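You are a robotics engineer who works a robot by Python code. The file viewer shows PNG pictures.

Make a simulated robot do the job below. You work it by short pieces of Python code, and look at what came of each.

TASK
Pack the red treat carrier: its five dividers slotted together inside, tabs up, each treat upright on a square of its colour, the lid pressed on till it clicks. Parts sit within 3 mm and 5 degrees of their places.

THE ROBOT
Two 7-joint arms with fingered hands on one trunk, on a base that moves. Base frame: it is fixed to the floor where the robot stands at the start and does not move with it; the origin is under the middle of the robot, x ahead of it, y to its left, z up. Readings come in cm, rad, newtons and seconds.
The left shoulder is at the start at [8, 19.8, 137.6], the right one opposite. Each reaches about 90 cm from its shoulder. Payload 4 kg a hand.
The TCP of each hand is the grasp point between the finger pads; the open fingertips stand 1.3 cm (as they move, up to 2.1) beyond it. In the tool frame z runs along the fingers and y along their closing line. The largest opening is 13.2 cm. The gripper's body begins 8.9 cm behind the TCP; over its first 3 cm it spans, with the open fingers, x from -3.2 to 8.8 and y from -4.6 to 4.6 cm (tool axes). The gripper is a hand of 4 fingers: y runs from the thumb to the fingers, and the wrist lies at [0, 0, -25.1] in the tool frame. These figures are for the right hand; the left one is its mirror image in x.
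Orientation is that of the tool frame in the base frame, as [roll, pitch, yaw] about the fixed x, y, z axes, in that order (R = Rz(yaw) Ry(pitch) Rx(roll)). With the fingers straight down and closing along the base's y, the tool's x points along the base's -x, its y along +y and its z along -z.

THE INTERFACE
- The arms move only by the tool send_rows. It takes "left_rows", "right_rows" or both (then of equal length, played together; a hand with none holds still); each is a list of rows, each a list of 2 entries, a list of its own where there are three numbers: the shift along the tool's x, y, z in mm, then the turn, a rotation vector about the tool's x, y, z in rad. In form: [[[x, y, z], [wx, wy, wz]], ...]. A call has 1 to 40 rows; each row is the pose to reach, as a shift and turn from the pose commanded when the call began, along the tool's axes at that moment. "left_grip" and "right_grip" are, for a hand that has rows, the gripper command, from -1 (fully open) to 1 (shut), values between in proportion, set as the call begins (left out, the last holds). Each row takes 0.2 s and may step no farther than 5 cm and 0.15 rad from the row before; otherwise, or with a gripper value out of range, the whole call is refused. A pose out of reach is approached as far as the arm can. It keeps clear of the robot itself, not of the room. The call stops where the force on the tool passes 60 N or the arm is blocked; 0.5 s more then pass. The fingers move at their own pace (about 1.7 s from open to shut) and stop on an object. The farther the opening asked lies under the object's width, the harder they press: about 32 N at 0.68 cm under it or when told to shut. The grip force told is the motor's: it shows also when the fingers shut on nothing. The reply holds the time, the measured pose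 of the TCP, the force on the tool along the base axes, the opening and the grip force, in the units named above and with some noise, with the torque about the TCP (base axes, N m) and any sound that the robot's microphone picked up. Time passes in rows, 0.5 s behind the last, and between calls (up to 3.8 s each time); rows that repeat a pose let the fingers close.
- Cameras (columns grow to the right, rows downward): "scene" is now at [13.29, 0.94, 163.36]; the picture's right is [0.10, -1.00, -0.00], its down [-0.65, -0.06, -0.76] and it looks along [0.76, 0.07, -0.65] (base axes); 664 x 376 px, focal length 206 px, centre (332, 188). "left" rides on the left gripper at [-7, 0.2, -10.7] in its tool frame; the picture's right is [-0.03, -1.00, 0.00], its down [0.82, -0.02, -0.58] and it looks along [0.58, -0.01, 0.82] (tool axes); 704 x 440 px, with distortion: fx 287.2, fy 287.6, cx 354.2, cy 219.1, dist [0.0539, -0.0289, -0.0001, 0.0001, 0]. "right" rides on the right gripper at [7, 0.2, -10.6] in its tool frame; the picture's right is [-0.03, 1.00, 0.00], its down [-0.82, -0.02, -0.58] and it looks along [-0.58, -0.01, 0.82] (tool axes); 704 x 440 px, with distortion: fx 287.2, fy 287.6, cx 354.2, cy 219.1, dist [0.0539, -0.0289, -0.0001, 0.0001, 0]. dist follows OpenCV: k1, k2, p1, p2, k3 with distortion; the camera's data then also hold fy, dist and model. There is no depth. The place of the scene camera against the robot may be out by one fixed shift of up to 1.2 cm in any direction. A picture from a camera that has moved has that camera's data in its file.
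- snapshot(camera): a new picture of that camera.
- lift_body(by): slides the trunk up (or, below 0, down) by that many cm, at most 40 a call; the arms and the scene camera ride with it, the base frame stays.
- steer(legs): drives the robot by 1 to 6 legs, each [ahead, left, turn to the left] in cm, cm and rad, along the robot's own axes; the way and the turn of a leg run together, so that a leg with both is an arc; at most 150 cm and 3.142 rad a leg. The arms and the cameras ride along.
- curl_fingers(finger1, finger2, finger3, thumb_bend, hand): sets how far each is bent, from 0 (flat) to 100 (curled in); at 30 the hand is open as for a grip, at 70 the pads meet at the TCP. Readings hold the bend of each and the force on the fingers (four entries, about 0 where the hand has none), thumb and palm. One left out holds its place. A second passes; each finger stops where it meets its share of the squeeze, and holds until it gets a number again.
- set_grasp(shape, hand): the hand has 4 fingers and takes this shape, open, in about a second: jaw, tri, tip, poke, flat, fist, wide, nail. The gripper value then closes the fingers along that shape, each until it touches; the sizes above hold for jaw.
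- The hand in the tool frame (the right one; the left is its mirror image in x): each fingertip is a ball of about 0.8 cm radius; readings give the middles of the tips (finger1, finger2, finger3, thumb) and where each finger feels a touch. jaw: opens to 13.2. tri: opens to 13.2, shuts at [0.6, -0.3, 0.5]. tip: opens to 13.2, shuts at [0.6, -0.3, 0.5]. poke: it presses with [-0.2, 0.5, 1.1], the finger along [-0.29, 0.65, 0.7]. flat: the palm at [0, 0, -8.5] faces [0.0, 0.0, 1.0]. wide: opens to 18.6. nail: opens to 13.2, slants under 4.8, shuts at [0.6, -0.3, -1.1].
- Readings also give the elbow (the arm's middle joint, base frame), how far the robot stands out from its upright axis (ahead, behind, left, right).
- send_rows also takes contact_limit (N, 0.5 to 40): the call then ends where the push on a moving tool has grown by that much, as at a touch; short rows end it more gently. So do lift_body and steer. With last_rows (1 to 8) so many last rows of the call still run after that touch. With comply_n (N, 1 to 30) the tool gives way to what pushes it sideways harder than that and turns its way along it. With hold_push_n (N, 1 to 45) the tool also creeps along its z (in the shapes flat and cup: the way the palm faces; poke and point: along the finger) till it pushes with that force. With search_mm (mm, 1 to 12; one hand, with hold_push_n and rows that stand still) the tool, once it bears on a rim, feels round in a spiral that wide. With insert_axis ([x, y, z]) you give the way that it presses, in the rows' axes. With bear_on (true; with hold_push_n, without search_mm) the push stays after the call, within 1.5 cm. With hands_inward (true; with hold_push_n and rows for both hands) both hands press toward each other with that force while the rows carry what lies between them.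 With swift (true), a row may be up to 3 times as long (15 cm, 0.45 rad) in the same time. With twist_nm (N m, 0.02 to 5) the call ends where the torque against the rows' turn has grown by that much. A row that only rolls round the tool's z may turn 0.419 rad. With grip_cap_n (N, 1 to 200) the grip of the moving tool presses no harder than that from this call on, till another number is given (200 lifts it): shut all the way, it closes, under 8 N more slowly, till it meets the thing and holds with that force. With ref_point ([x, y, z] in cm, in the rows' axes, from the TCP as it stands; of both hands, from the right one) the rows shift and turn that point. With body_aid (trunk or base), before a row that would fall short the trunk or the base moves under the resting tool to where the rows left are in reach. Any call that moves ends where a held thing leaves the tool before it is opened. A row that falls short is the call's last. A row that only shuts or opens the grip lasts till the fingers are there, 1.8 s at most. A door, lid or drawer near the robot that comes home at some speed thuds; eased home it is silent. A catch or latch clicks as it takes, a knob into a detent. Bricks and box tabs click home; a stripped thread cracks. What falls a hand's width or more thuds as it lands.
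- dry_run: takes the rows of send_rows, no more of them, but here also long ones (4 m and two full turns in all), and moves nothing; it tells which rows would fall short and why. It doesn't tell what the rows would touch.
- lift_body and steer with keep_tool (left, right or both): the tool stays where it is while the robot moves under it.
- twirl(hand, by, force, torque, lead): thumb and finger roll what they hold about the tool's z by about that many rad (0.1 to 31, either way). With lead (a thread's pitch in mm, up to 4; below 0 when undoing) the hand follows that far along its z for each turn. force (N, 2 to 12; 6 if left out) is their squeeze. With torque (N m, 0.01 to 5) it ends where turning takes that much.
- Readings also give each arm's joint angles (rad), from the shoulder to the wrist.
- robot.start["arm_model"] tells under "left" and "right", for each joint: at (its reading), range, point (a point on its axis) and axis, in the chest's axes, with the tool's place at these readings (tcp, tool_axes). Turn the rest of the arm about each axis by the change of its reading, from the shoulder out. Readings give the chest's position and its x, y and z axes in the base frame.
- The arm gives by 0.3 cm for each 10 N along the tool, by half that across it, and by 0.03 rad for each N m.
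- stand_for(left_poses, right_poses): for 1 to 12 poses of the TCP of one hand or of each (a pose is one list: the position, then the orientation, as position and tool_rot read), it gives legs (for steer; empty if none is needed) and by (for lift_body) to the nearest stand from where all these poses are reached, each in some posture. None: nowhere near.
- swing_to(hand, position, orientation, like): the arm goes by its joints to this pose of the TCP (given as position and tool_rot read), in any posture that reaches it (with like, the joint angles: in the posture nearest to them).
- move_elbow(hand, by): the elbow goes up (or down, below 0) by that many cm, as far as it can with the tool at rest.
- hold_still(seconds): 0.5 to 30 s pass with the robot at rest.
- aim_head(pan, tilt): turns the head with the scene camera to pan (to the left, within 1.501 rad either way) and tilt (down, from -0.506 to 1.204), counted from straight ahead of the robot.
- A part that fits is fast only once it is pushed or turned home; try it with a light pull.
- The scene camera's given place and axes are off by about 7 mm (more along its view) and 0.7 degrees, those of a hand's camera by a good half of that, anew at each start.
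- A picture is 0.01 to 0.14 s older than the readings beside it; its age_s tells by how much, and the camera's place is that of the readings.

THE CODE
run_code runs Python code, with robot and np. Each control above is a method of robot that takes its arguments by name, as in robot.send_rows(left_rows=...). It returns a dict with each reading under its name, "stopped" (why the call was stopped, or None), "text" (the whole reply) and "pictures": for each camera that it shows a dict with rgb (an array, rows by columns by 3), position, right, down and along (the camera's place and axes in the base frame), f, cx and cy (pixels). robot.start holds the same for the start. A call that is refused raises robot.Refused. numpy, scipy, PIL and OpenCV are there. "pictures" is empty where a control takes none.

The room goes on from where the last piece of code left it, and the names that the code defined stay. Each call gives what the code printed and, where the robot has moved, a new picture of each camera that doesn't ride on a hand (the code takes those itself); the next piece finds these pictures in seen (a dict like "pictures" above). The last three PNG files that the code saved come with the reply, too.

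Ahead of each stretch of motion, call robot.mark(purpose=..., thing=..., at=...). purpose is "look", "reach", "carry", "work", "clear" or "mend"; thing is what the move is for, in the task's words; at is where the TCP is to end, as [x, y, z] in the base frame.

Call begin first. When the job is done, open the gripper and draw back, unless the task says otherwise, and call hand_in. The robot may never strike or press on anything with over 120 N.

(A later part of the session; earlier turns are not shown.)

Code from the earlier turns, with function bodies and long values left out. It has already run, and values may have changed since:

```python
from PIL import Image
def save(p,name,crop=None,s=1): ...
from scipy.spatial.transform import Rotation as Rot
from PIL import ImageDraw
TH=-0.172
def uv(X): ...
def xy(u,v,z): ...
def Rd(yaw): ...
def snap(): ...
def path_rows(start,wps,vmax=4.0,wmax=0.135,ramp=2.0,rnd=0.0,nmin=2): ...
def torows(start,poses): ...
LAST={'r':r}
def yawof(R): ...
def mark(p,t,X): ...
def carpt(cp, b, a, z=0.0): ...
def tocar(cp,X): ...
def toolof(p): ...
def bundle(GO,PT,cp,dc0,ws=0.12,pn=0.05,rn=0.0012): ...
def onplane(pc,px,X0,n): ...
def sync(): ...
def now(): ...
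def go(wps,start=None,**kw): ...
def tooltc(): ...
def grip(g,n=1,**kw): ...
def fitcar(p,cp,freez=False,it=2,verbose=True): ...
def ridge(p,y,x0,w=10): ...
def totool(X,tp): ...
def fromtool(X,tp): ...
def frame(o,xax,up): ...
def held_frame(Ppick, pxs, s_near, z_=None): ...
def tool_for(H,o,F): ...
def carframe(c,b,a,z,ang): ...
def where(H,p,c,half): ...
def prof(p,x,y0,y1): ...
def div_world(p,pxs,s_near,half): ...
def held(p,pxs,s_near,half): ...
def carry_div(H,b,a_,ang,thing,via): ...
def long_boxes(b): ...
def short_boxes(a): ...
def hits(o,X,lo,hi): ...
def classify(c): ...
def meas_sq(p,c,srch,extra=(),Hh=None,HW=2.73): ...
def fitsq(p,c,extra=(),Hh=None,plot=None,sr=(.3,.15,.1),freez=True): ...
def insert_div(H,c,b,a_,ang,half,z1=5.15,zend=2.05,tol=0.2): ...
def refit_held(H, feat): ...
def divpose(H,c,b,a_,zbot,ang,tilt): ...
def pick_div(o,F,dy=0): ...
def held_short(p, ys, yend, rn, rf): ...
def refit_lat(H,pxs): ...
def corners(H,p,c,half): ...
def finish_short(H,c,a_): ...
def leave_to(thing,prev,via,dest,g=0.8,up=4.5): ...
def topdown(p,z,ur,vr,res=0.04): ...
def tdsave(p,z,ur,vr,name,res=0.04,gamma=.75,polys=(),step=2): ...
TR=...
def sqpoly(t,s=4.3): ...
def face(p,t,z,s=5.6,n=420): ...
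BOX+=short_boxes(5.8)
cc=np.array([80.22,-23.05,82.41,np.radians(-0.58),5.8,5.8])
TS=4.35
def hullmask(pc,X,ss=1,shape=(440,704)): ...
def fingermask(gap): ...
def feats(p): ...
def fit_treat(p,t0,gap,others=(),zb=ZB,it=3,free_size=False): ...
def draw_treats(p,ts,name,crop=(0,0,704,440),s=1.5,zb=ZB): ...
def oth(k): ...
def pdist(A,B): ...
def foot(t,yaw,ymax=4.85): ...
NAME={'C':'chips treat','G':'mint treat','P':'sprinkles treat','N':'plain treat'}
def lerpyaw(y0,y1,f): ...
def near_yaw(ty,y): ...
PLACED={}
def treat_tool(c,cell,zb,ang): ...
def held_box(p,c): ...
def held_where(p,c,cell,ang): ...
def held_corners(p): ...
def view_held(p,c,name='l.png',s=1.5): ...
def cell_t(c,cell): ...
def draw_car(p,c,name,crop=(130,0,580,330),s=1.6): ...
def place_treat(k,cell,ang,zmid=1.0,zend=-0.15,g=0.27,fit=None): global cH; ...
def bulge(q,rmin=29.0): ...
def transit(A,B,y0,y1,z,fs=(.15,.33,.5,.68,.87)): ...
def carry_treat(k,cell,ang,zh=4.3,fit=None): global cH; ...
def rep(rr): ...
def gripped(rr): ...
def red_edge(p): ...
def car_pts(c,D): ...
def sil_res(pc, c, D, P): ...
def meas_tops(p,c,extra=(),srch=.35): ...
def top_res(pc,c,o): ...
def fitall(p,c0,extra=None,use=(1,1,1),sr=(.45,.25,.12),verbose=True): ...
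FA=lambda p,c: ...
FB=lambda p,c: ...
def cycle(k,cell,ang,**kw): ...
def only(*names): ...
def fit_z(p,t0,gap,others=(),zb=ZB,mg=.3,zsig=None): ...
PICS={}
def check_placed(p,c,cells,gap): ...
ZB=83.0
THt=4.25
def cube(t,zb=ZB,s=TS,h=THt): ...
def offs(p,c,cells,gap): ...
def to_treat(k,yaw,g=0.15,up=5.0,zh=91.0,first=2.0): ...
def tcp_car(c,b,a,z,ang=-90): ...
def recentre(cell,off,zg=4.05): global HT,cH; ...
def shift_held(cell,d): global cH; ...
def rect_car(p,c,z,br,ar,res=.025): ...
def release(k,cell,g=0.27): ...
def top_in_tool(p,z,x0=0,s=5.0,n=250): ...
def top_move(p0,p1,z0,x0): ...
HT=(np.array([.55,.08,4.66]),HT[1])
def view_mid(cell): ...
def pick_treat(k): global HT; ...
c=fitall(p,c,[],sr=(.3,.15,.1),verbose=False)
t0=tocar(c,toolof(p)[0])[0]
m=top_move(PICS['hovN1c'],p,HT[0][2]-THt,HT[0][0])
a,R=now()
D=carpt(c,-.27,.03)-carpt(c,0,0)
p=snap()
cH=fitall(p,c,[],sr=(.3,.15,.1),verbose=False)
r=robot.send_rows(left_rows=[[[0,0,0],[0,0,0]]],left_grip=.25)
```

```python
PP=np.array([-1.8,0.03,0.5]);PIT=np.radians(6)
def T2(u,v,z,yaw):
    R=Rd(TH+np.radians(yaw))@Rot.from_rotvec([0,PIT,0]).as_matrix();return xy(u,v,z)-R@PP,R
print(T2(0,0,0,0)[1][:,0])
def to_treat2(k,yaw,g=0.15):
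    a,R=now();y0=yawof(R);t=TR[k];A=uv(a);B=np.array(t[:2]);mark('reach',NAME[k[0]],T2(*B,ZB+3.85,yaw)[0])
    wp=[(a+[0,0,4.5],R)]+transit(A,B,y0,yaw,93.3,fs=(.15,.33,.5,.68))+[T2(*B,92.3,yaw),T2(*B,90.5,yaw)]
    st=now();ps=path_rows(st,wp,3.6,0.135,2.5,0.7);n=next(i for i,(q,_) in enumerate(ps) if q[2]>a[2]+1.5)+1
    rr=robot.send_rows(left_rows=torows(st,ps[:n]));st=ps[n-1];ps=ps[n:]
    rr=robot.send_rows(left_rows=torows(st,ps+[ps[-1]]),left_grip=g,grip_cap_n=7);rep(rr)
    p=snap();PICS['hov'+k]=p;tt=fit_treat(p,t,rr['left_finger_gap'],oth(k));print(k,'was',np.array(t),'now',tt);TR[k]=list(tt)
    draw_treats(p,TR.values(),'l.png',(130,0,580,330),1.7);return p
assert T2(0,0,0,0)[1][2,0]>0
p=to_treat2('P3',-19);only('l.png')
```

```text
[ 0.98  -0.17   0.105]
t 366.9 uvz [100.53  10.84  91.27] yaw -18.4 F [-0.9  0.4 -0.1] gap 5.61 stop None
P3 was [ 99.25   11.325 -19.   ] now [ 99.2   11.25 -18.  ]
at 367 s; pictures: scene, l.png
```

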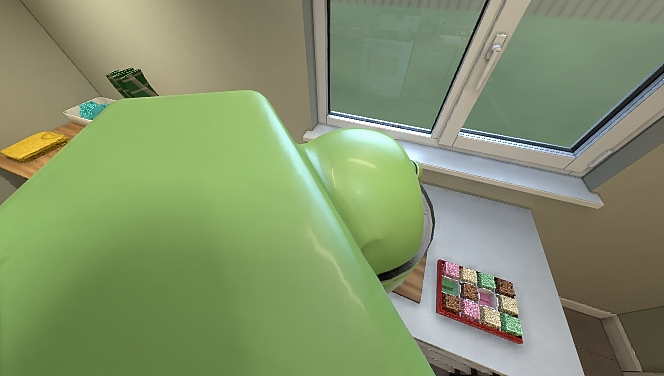

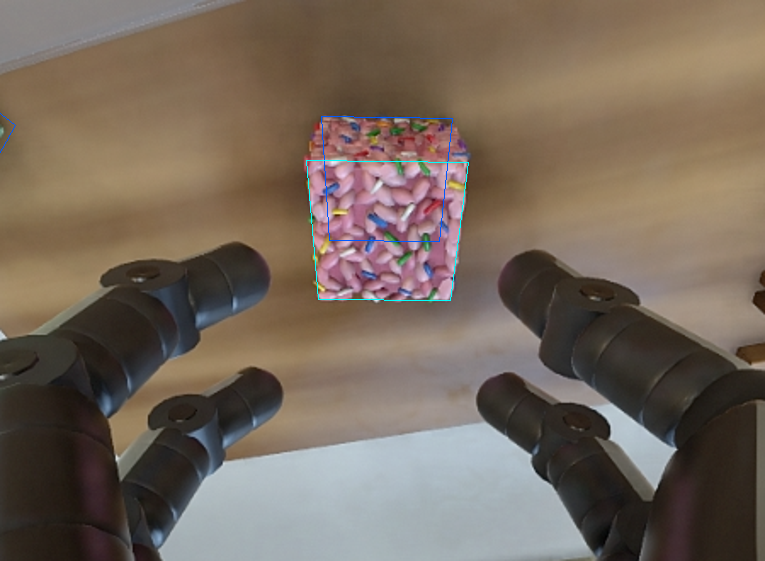

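```python
def pick2(k):
    global HT
    a,R=now();t=TR[k];yw=near_yaw(t[2],yawof(R));tg=T2(t[0],t[1],ZB+3.85,yw)
    rr=go([(tg[0]+[0,0,2.2],tg[1]),tg],vmax=0.9,ramp=1,rnd=.6,contact_limit=5,quiet=True)
    p=snap();tp=toolof(p);t=fit_treat(p,t,rr['left_finger_gap'],oth(k),it=2);t2,z2=fit_z(p,t,rr['left_finger_gap'],oth(k));zm=(z2+ZB)/2;t=(np.array(t)+t2)/2
    e=totool(xy(t[0],t[1],zm+3.85),tp)-PP;print('down: err',e,'zfit %.2f'%z2,'yaw',near_yaw(t[2],yw)-yawof(tp[1]),rr['stopped'])
    if rr['stopped']: return None
    if abs(e[0])>0.1 or abs(e[1])>0.25 or abs(e[2])>0.17: go([T2(t[0],t[1],zm+3.85,yw)],vmax=0.3,ramp=.5,quiet=True,left_grip=0.24)
    rr=robot.send_rows(left_rows=[[[0,0,0],[0,0,0]]],left_grip=1,grip_cap_n=7);LAST['r']=rr
    print('gap',rr['left_finger_gap'],rr['left_finger forces'],rr['left_fingertips'])
    p=snap();PICS['held'+k]=p;tp=toolof(p);t=fit_treat(p,t,4.2,oth(k),it=2);t2,z2=fit_z(p,t,4.2,oth(k))
    h1,h2=totool(xy(t[0],t[1],ZB),tp),totool(xy(t2[0],t2[1],z2),tp);yv=near_yaw((t[2]+t2[2])/2,yw);print('held at',h1,h2,'yaw off %.1f'%(yv-yawof(tp[1])))
    HT=((h1+h2)/2,tp[1].T@Rot.from_euler('z',TH+np.radians(yv)).as_matrix());draw_treats(p,[t2],'a.png',(200,20,510,300),2,zb=z2);return rr
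r=pick2('P3');only('a.png')
```

```text
down: err [0.051 0.089 0.024] zfit 83.00 yaw 0.9242148262917134 None
gap 3.61 [0.1, 0.0, 0.0, 0.0, 0.2, 0.0] [[-1.82, 2.98, 0.44], [1.82, 1.97, 0.49], [1.77, -1.97, 0.49], [-1.89, -2.9, 0.59]]
held at [-2.094  0.067  4.358] [-2.124  0.068  4.285] yaw off 0.1
at 370 s; pictures: scene, a.png
```

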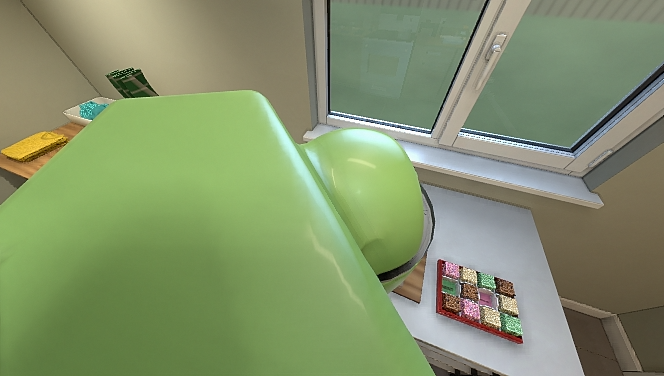

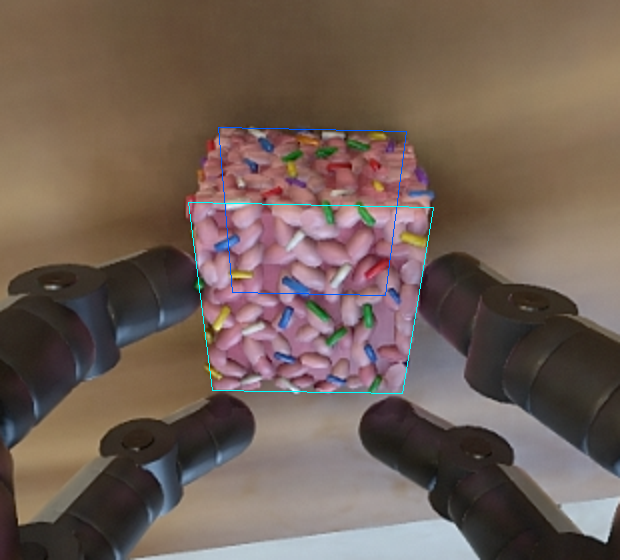

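```python
r=robot.hold_still(seconds=1.5);LAST['r']=r;print(r['left_finger_gap'],r['left_grip_force'],r['left_finger forces'],r['left_fingertips'],r['left_bend'])
p=snap();save(p,'a.png',(200,20,510,300),2)
```

```text
2.62 7.3 [6.3, 0.0, 0.0, 0.0, 6.3, 0.0] [[-1.88, 2.75, 0.47], [1.84, 0.61, 0.5], [1.79, -0.65, 0.41], [-1.84, -2.76, 0.43]] [58.0, 71.0, 71.0, 58.0]
at 372 s; pictures: scene, a.png
```

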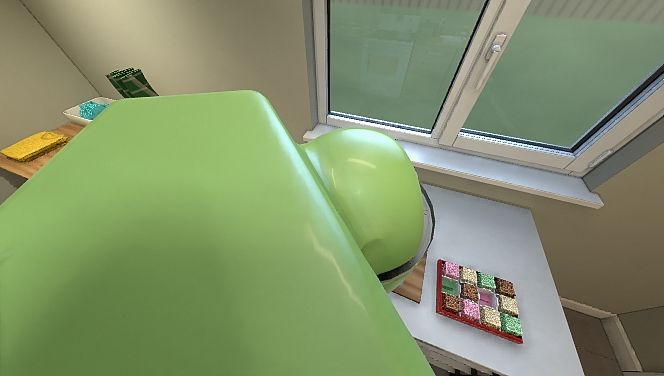

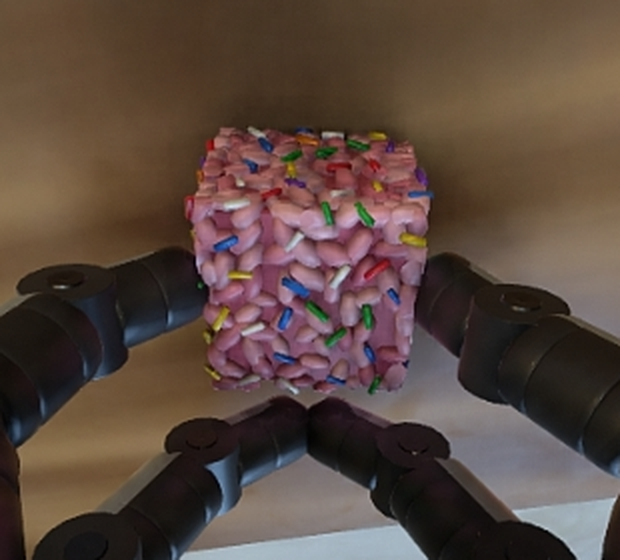

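```python
def carry2(k,cell,ang,zh=5.0):
    global cH
    a,R=now();A=uv(a);tg=treat_tool(cc,cell,zh,ang);B=uv(tg[0]);y0=yawof(R);y1=yawof(tg[1]);mark('carry',NAME[k[0]],tg[0]-[0,0,zh-1.15])
    via=[(q,Rq@Rot.from_rotvec([0,PIT,0]).as_matrix()) for q,Rq in transit(A,B,y0,y1,94.7)]
    rr=go([(a+[0,0,6.3],R)]+via+[(tg[0]+[0,0,2.2],tg[1]),tg],vmax=2.8,rnd=0.6,ramp=2.5,hold=1)
    p=snap();PICS['car'+k]=p;print('   fingers',rr['left_finger forces']);cH=fitall(p,cc);held_where(p,cH,cell,ang);view_held(p,cH);return rr
PICS['heldP3']=p
r=carry2('P3',(0,-.5),0)
print(top_move(PICS['heldP3'],PICS['carP3'],0.1,-1.7)[:2])
Image.fromarray(np.hstack([PICS[k]['rgb'][60:240,270:440] for k in('heldP3','carP3')])).resize((1020,540),Image.BICUBIC).save('a.png')
rect_car(PICS['carP3'],cH,2.25,(-6,10),(-13,8),.025).save('b.png');only('a.png','b.png')
```

```text
t 377.1 uvz [ 82.16 -25.66  92.18] yaw -0.6 F [0.7 0.3 0.3] gap 2.59 stop None
   fingers [6.3, 0.1, 0.1, 0.0, 6.3, 0.0]
   fit sq 11 rim 100 tops 26 cp [ 80.29 -23.05  82.34] yaw -0.48
   treat vs cell [0.297 0.136 5.128] yaw 0.1
[(0.896, np.float64(0.0), 0.0, 0.0), (0.891, np.float64(0.1), 0.06, 0.0)]
at 377 s; pictures: scene, a.png, b.png
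```

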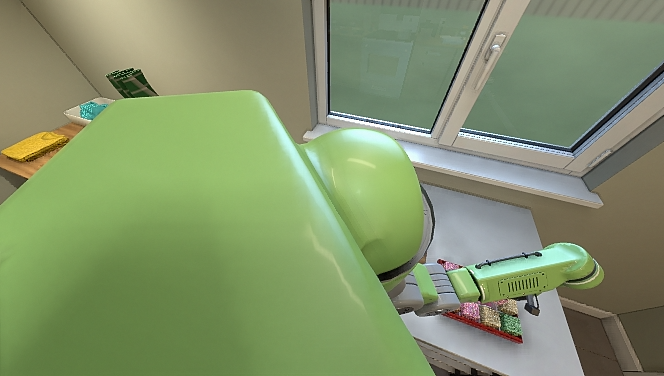

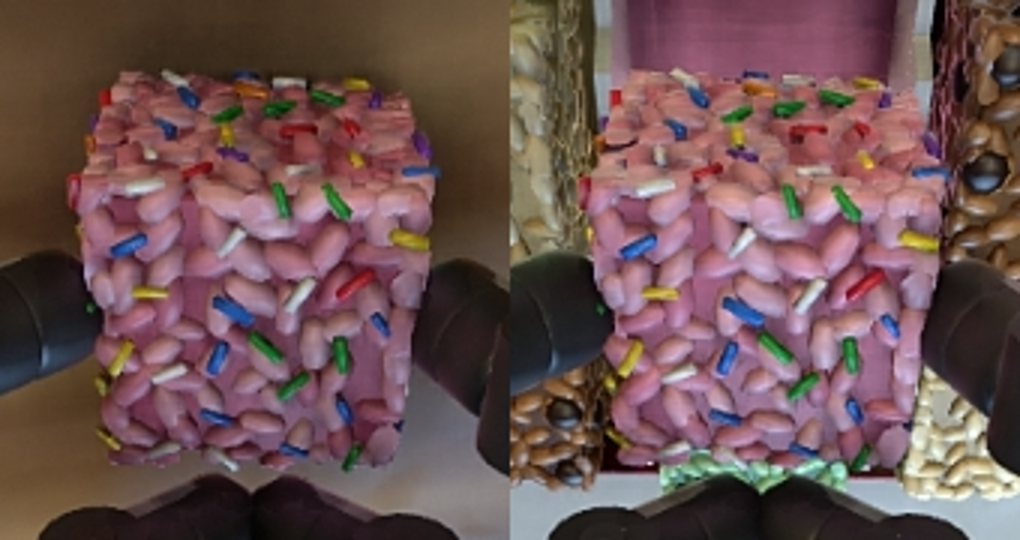

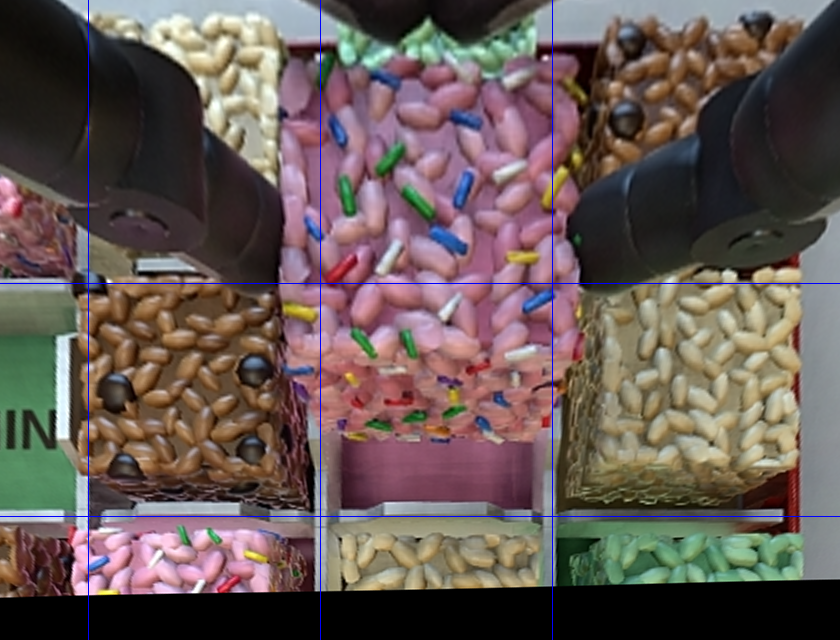

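```python
def place2(k,cell,ang,zend=1.2):
    global cH
    rr=go([treat_tool(cH,cell,4.3,ang),treat_tool(cH,cell,2.1,ang)],vmax=0.7,ramp=1,rnd=.5,contact_limit=3,quiet=True)
    p=snap();c=FB(p,cH);e=held_where(p,c,cell,ang)
    if rr['stopped']: rep(rr);view_held(p,c);cH=c;return None
    for i in range(2):
        c2=(cell[0]+.25*e[0]/5.8,cell[1]+.25*e[1]/5.8)
        rr=go([treat_tool(c,c2,(e[2]+zend)/2,ang),treat_tool(c,c2,zend,ang)],vmax=0.3,ramp=1,contact_limit=4,quiet=True)
        p=snap();c=FB(p,c);e=held_where(p,c,cell,ang);cH=c;print('   stop',rr['stopped'],rr['left_finger forces'])
        if rr['stopped']: view_held(p,c);return None
        if np.abs(e[:2]).max()<0.12: break
    else: view_held(p,c);return None
    a,R=now();mark('clear',NAME[k[0]],a+[0,0,5]);PICS['pre'+k]=p
    rr=robot.send_rows(left_rows=[[[0,0,0],[0,0,0]]],left_grip=.29);LAST['r']=rr
    print('   released gap',rr['left_finger_gap'],rr['left_finger forces'],rr['left_fingertips'],[l for l in rr['text'].split('\n') if not l.startswith(('left','right_','time','trunk t','robot x','stands','chest','head'))])
    PLACED[cell]=k;TR.pop(k,None);BOX.append(((cell[0]*5.8-2.2,cell[1]*5.8-2.2,0),(cell[0]*5.8+2.2,cell[1]*5.8+2.2,4.25)));view_mid(cell);return rr
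r=place2('P3',(0,-.5),0)
```

```text
fit sq 9 rim 85 tops 15 cp [ 80.29 -23.05  82.42] yaw -0.50
   treat vs cell [ 0.01  -0.025  2.078] yaw 0.1
   fit sq 8 rim 82 tops 14 cp [ 80.2  -22.96  82.51] yaw -0.58
   treat vs cell [-0.071 -0.064  1.205] yaw 0.1
   stop None [6.3, 0.0, 0.0, 0.1, 6.4, 0.0]
   released gap 5.22 [0.2, 0.0, 0.0, 0.0, 0.0, 0.0] [[-1.86, 3.55, 0.55], [1.78, 3.1, 0.63], [1.8, -3.12, 0.45], [-1.8, -3.58, 0.5]] []
at 382 s; pictures: scene, a.png
```

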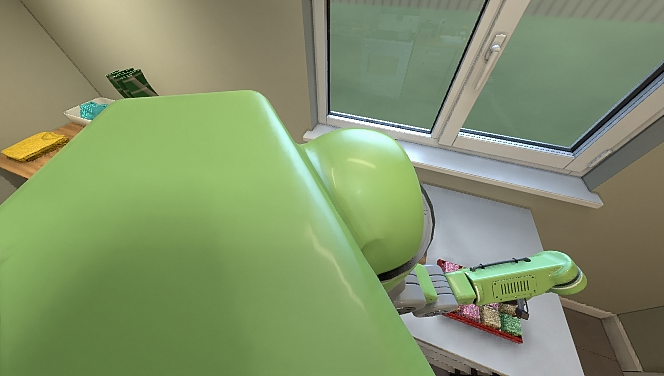

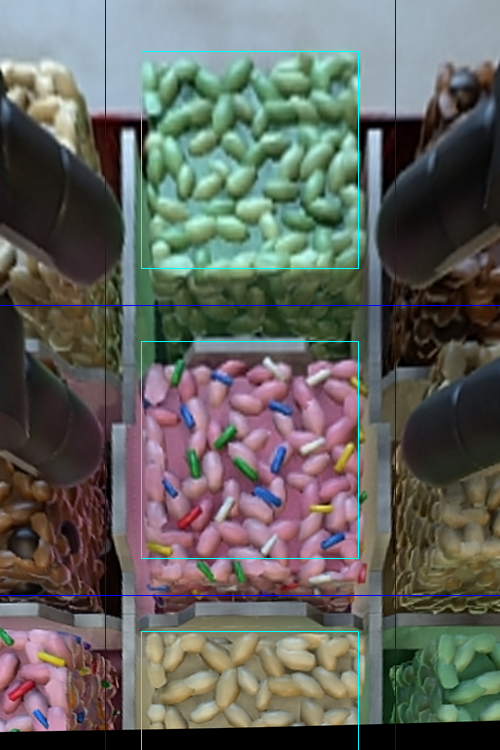

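```python
p=snap();c=fitall(p,cH,[],sr=(.3,.15,.1));a,R=toolof(p);print('pinch pt',tocar(c,a+R@PP))
def pinch_at(c,b,a_,z,R): return carpt(c,b,a_,z)-R@PP,R
mark('mend','sprinkles treat off its square',pinch_at(c,-.4,-2.9,5.05,R)[0])
r=go([(a+[0,0,.7],R)],vmax=.4,ramp=.5,quiet=True)
r=go([pinch_at(c,-.85,-2.9,5.7,R)],vmax=.3,ramp=.5,quiet=True,left_grip=0.8,hold=1)
p=snap();c=fitall(p,c,[],sr=(.3,.15,.1));a,R=toolof(p);print('pinch pt',tocar(c,a+R@PP),r['left_fingertips']);cH=c;view_mid((0,-.5));only('a.png')
```

```text
fit sq 7 rim 78 tops 14 cp [ 80.21 -22.98  82.52] yaw -0.60
pinch pt [[-0.127 -2.902  5.063]]
   fit sq 9 rim 78 tops 17 cp [ 80.19 -23.02  82.47] yaw -0.68
pinch pt [[-0.937 -2.782  5.711]] [[-1.83, 1.08, 0.31], [1.7, 1.01, 0.44], [1.79, -1.09, 0.44], [-1.83, -1.29, 0.44]]
at 384 s; pictures: scene, a.png
```

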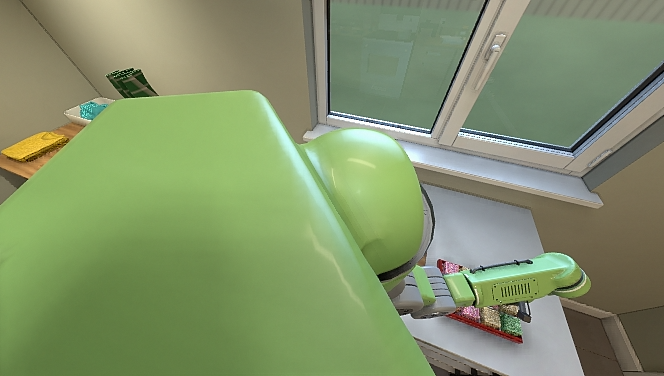

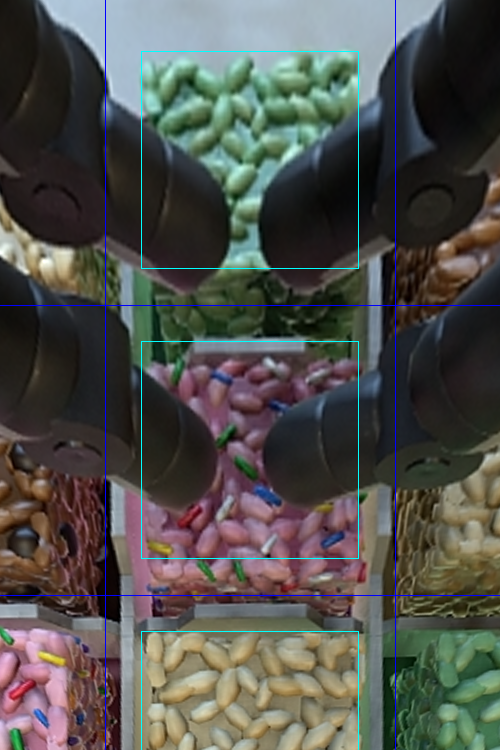

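```python
PICS['P3a']=p
r=go([(a+[0,0,-1.0],R)],vmax=.1,ramp=.5,contact_limit=2,quiet=True);print(r['stopped'],r['left_wrist_force'],r['left_finger forces'])
p=snap();c=fitall(p,c,[],sr=(.3,.15,.1));a,R=toolof(p);t0=tocar(c,a+R@PP)[0];print('pinch pt',t0)
def drag(c,d,n=2.5):
    a,R=now();D=carpt(c,d[0],d[1])-carpt(c,0,0);ps=[(a,R)]*2+[(a+D*f,R) for f in(.2,.45,.7,.9,1)]
    rr=robot.send_rows(left_rows=torows((a,R),ps),hold_push_n=n);LAST['r']=rr;print(rr['stopped'],rr['left_wrist_force'],rr['left_finger forces']);return rr
if r['stopped']:
    r=drag(c,(.38,0));p=snap();c=fitall(p,c,[],sr=(.3,.15,.1));a,R=toolof(p);print('pinch pt',tocar(c,a+R@PP)[0]);cH=c
view_mid((0,-.5));only('a.png')
```

```text
stopped in row 8 (left hand): the force on the tool changed by as much as was asked; the commanded pose now lies on the row's line, as far along as the tool got [0.2, -0.1, -0.7] [0.2, 0.0, 0.0, 0.1, 0.2, 0.0]
   fit sq 8 rim 76 tops 12 cp [ 80.35 -22.96  82.43] yaw -0.63
pinch pt [-0.885 -2.91   5.223]
None [-0.5, -0.3, 3.0] [0.1, 0.0, 0.0, 0.0, 2.4, 0.1]
   fit sq 8 rim 79 tops 17 cp [ 80.22 -23.05  82.44] yaw -0.61
pinch pt [-0.553 -2.896  5.245]
at 388 s; pictures: scene, a.png
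```

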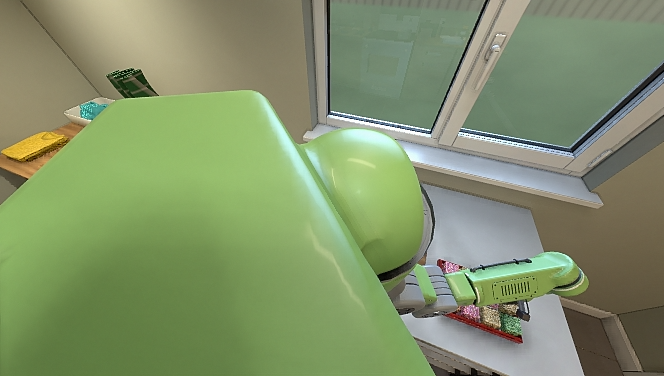

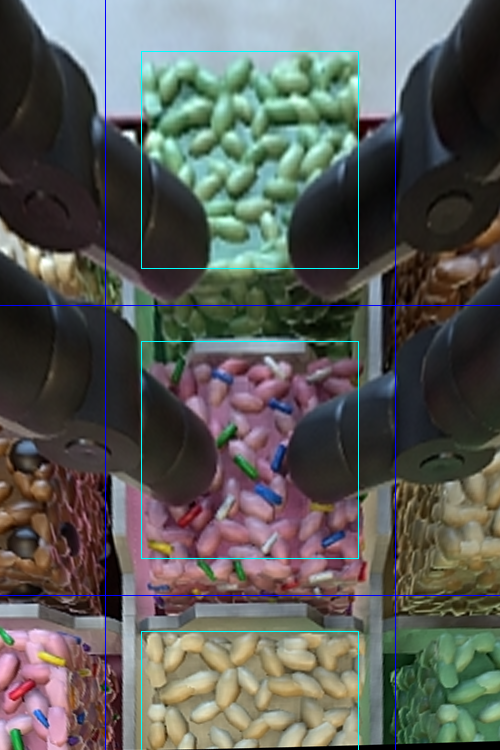

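```python
a,R=now();tg=tcp_car(c,-.36,-2.92,6.2,0)
r=go([(a+[0,0,.7],R)],vmax=.4,ramp=.5,quiet=True)
r=go([tg],vmax=.5,wmax=.03,ramp=1,quiet=True,left_grip=0.34,hold=2)
p=snap();c=fitall(p,c,[],sr=(.3,.15,.1));a,R=toolof(p);print('tcp',tocar(c,a),'yaw',yawof(R),r['left_finger_gap'],r['left_fingertips']);cH=c
im=rect_car(p,c,4.25,(-6,9),(-12,7),.025);d=ImageDraw.Draw(im)
for q in PLACED:
    x,y=(7-q[1]*5.8)/.025,(9-q[0]*5.8)/.025;h=TS/2/.025;d.rectangle([x-h,y-h,x+h,y+h],outline=(0,255,255))
im.save('a.png');only('a.png')
```

```text
fit sq 9 rim 58 tops 12 cp [ 80.27 -23.08  82.45] yaw -0.46
tcp [[-0.564 -2.827  6.065]] yaw -0.4279836125675427 4.19 [[-1.82, 2.94, 0.54], [1.8, 2.89, 0.49], [1.79, -3.1, 0.54], [-1.86, -2.84, 0.53]]
at 390 s; pictures: scene, a.png
```

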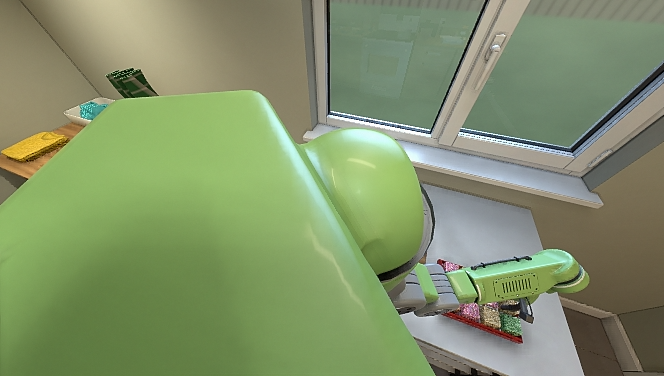

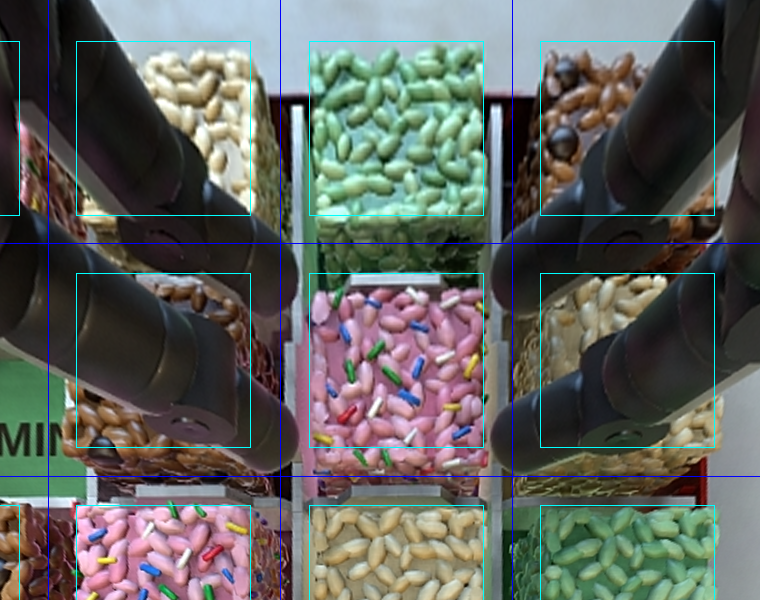

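```python
r=go([tcp_car(c,-.37,-2.92,5.75,0),tcp_car(c,-.37,-2.92,5.1,0)],vmax=.15,ramp=.5,contact_limit=3,quiet=True);print(r['stopped'],r['left_finger forces'])
p=snap();c=fitall(p,c,[],sr=(.3,.15,.1));print('tcp',tocar(c,toolof(p)[0]))
r=robot.send_rows(left_rows=[[[0,0,0],[0,0,0]]],left_grip=1,grip_cap_n=4);LAST['r']=r;print(r['left_finger_gap'],r['left_finger forces'],r['left_fingertips'],r['left_wrist_force'])
def overview(p,c,name='a.png',br=(-6,9),ar=(-12,7),res=.025):
    im=rect_car(p,c,4.25,br,ar,res);d=ImageDraw.Draw(im)
    for q in PLACED:
        x,y=(ar[1]-q[1]*5.8)/res,(br[1]-q[0]*5.8)/res;h=TS/2/res;d.rectangle([x-h,y-h,x+h,y+h],outline=(0,255,255))
    im.save(name)
p=snap();c=fitall(p,c,[],sr=(.3,.15,.1));t0=tocar(c,toolof(p)[0])[0];print('tcp',t0);overview(p,c);only('a.png')
```

```text
None [0.0, 0.0, 0.1, 0.0, 0.3, 0.1]
   fit sq 8 rim 67 tops 11 cp [ 80.33 -23.06  82.44] yaw -0.63
tcp [[-0.282 -3.026  5.13 ]]
3.59 [2.6, 2.6, 2.7, 0.0, 3.5, 0.0] [[-1.78, 2.82, 0.54], [1.74, 2.65, 0.5], [1.82, -2.72, 0.58], [-1.75, -2.76, 0.59]] [-0.3, 0.4, 2.7]
   fit sq 8 rim 68 tops 9 cp [ 80.33 -23.08  82.44] yaw -0.58
tcp [-0.287 -2.99   5.152]
at 393 s; pictures: scene, a.png
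```

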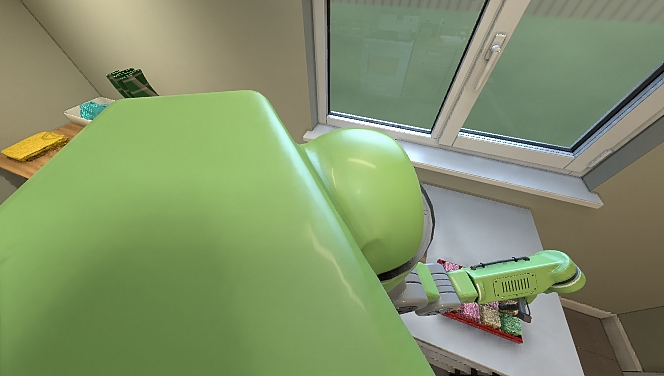

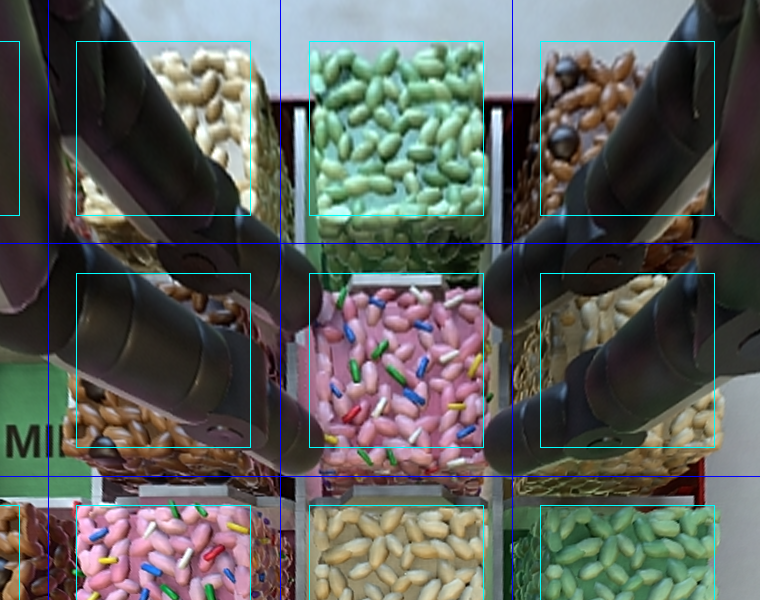

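```python
a,R=now();D=carpt(c,.38,.14)-carpt(c,0,0)
r=go([(a+[0,0,.25],R),(a+D+[0,0,.25],R),(a+D+[0,0,.05],R)],vmax=.13,ramp=.5,contact_limit=6,quiet=True);print(r['stopped'],r['left_finger_gap'],r['left_finger forces'],r['left_wrist_force'])
p=snap();c=fitall(p,c,[],sr=(.3,.15,.1));print('moved',tocar(c,toolof(p)[0])[0]-t0);overview(p,c);only('a.png')
```

```text
None 3.19 [3.7, 2.4, 5.7, 0.0, 1.4, 0.0] [-2.3, 0.1, 7.0]
   fit sq 8 rim 72 tops 11 cp [ 80.09 -22.97  82.38] yaw -0.61
moved [0.186 0.173 0.309]
at 395 s; pictures: scene, a.png
```

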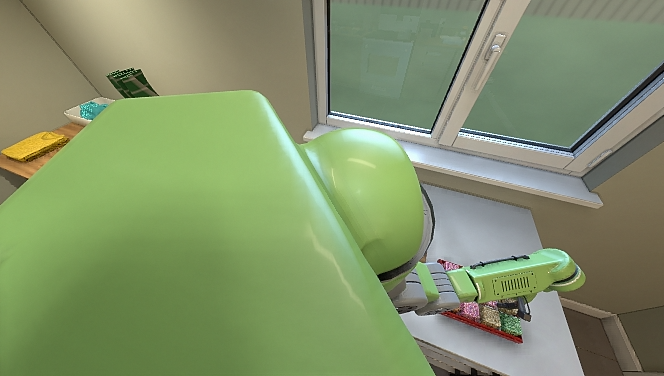

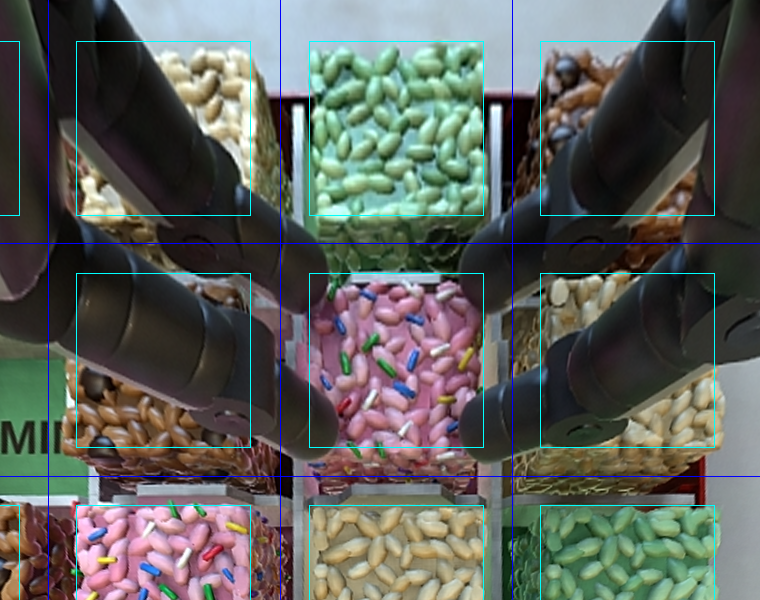

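```python
a,R=now();t1=tocar(c,a)[0];D=carpt(c,.2,0)-carpt(c,0,0)
r=go([(a+D,R)],vmax=.07,ramp=.5,contact_limit=6,quiet=True);print(r['stopped'],r['left_finger_gap'],r['left_finger forces'],r['left_wrist_force'])
p=snap();c=fitall(p,c,[],sr=(.3,.15,.1));print('moved',tocar(c,toolof(p)[0])[0]-t1);overview(p,c);only('a.png')
```

```text
None 3.2 [3.9, 1.8, 6.4, 0.0, 2.4, 0.1] [-3.7, 1.8, 7.1]
   fit sq 7 rim 69 tops 11 cp [ 80.2  -23.11  82.39] yaw -0.51
moved [ 0.053 -0.055 -0.015]
at 396 s; pictures: scene, a.png
```

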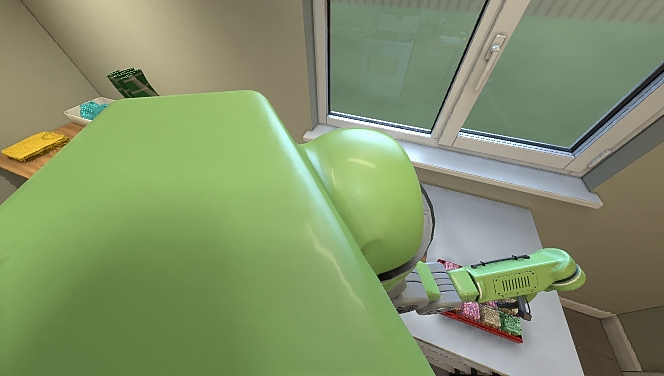

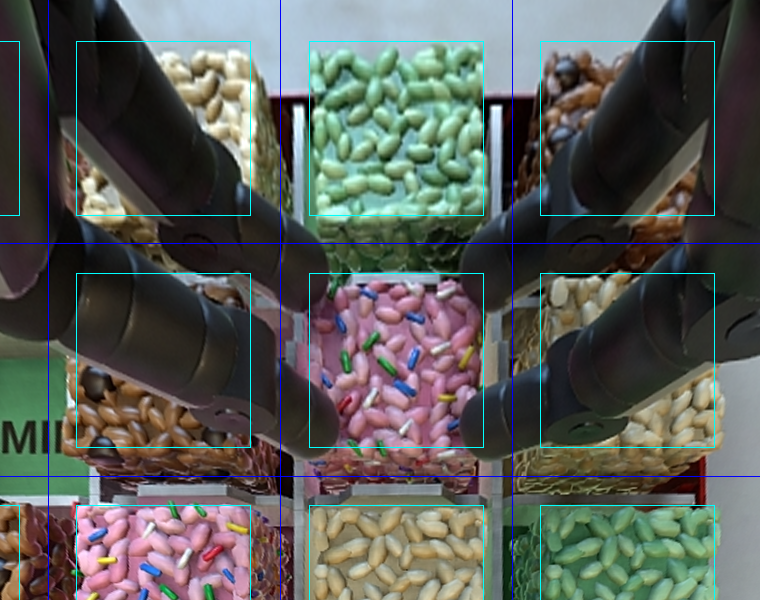

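```python
a,R=now();mark('clear','sprinkles treat',a+[0,0,1.3])
r=robot.send_rows(left_rows=torows((a,R),[(a+[0,0,.08],R)]),left_grip=.38);LAST['r']=r;print(r['left_finger_gap'],r['left_finger forces'],r['left_wrist_force'])
a,R=now();mark('mend','chips treat off its square',tcp_car(c,-.1,3.25,4.8,0)[0])
r=go([(np.r_[a[:2],carpt(c,0,0,6.8)[2]],R),tcp_car(c,-.1,3.25,6.8,0),tcp_car(c,-.1,3.25,6.3,0)],vmax=1.3,rnd=.4,ramp=1,quiet=True,hold=1)
p=snap();c=fitall(p,c,[],sr=(.3,.15,.1));PICS['mid1']=p;print('tcp',tocar(c,toolof(p)[0]));overview(p,c,ar=(-7,12));only('a.png')
```

```text
4.03 [0.5, 1.3, 3.7, 0.1, 0.9, 0.0] [-0.7, 0.9, 3.3]
   fit sq 8 rim 73 tops 20 cp [ 80.19 -23.07  82.43] yaw -0.61
tcp [[ 0.233 -2.63   6.055]]
at 399 s; pictures: scene, a.png
```

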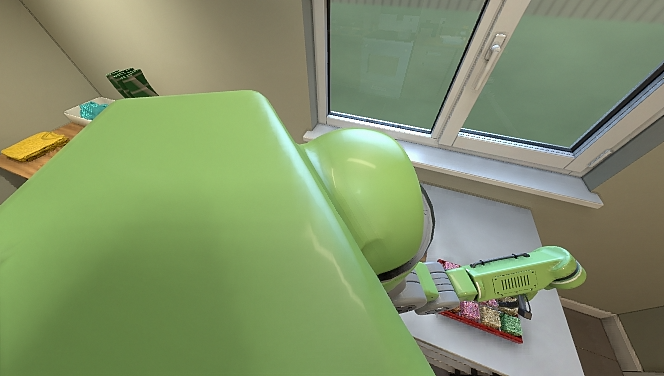

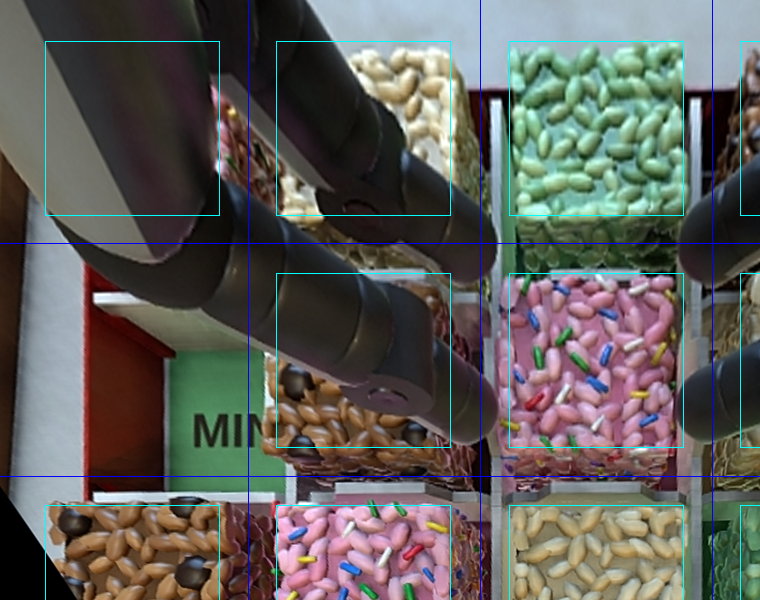

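```python
print(r['stopped']);print([l for l in r['text'].split('\n') if not l.startswith(('right_','trunk t','stands','chest','head'))])
```

```text
stopped in row 3 (left hand): the held thing left the tool; the commanded pose is now the measured one
['time: 398.9', 'left_position: [74.84, -39.14, 88.57]', 'left_tool_rot: [3.139, 0.0, -0.179]', 'left_wrist_force: [0.2, 0.4, 0.2]', 'left_wrist_torque: [-0.01, -0.02, -0.03]', 'left_finger_gap: 3.97', 'left_grip_force: 0.1', 'left_shape: jaw', 'left_bend: [58.0, 58.0, 58.0, 58.0]', 'left_finger forces: [0.1, 0.0, 0.0, 0.0, 0.1, 0.0]', 'left_fingertips: [[-1.8, 2.82, 0.59], [1.79, 2.77, 0.44], [1.75, -2.82, 0.56], [-1.83, -2.84, 0.49]]', 'left_joint angles: [-0.042, 0.529, 0.058, 1.166, 2.379, 2.178, 1.887]', 'left_elbow: [65.49, -9.4, 112.13]', "left joints allow a turn about the tool's z of: [4.887, -1.047]", 'robot x, y, heading: [37.88, 10.7, -1.223]', 'stopped in row 3 (left hand): the held thing left the tool; the commanded pose is now the measured one']
at 399 s; pictures: none, as the robot has not moved
```

```python
def push_pose(c,b,a_,z,ang=0,side=-1,y=4.3):
    R=Rd(TH+c[3]+np.radians(ang))@Rot.from_rotvec([side*np.radians(9),0,0]).as_matrix();return carpt(c,b,a_,z)-R@np.array([0,side*y,.5]),R
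def ball_now(p,c,side=-1):
    a,R=toolof(p);T_=np.array(LAST['r']['left_fingertips']);return tocar(c,a+R@(T_[2:] if side<0 else T_[:2]).mean(0))[0]
mark('mend','sprinkles treat off its square',push_pose(c,-.05,0,4.6)[0])
r=go([push_pose(c,-.05,.15,5.7)],vmax=.6,wmax=.04,ramp=1,left_grip=-.07,hold=2)
p=snap();c=fitall(p,c,[],sr=(.3,.15,.1));print('ball',ball_now(p,c),r['left_fingertips']);yb=-np.array(r['left_fingertips'])[2:,1].mean()
r=go([push_pose(c,-.05,.15,5.3,y=yb),push_pose(c,-.05,.15,4.62,y=yb)],vmax=.15,ramp=.5,contact_limit=3,quiet=True);print(r['stopped'],r['left_finger forces'])
p=snap();c=fitall(p,c,[],sr=(.3,.15,.1));print('ball',ball_now(p,c));overview(p,c,ar=(-12,8));only('a.png')
```

```text
t 400.4 uvz [ 80.07 -27.12  89.4 ] yaw -0.5 F [ 0.7  0.  -0.1] gap 6.95 stop None
   fit sq 10 rim 70 tops 23 cp [ 80.31 -23.11  82.53] yaw -0.64
ball [-0.201  0.165  5.732] [[-1.76, 4.23, 0.57], [1.8, 4.23, 0.53], [1.82, -4.3, 0.51], [-1.88, -4.25, 0.47]]
None [0.0, 0.1, 0.6, 0.1, 0.5, 0.0]
   fit sq 9 rim 49 tops 19 cp [ 80.34 -23.04  82.49] yaw -0.52
ball [0.1   0.254 4.699]
at 403 s; pictures: scene, a.png
```

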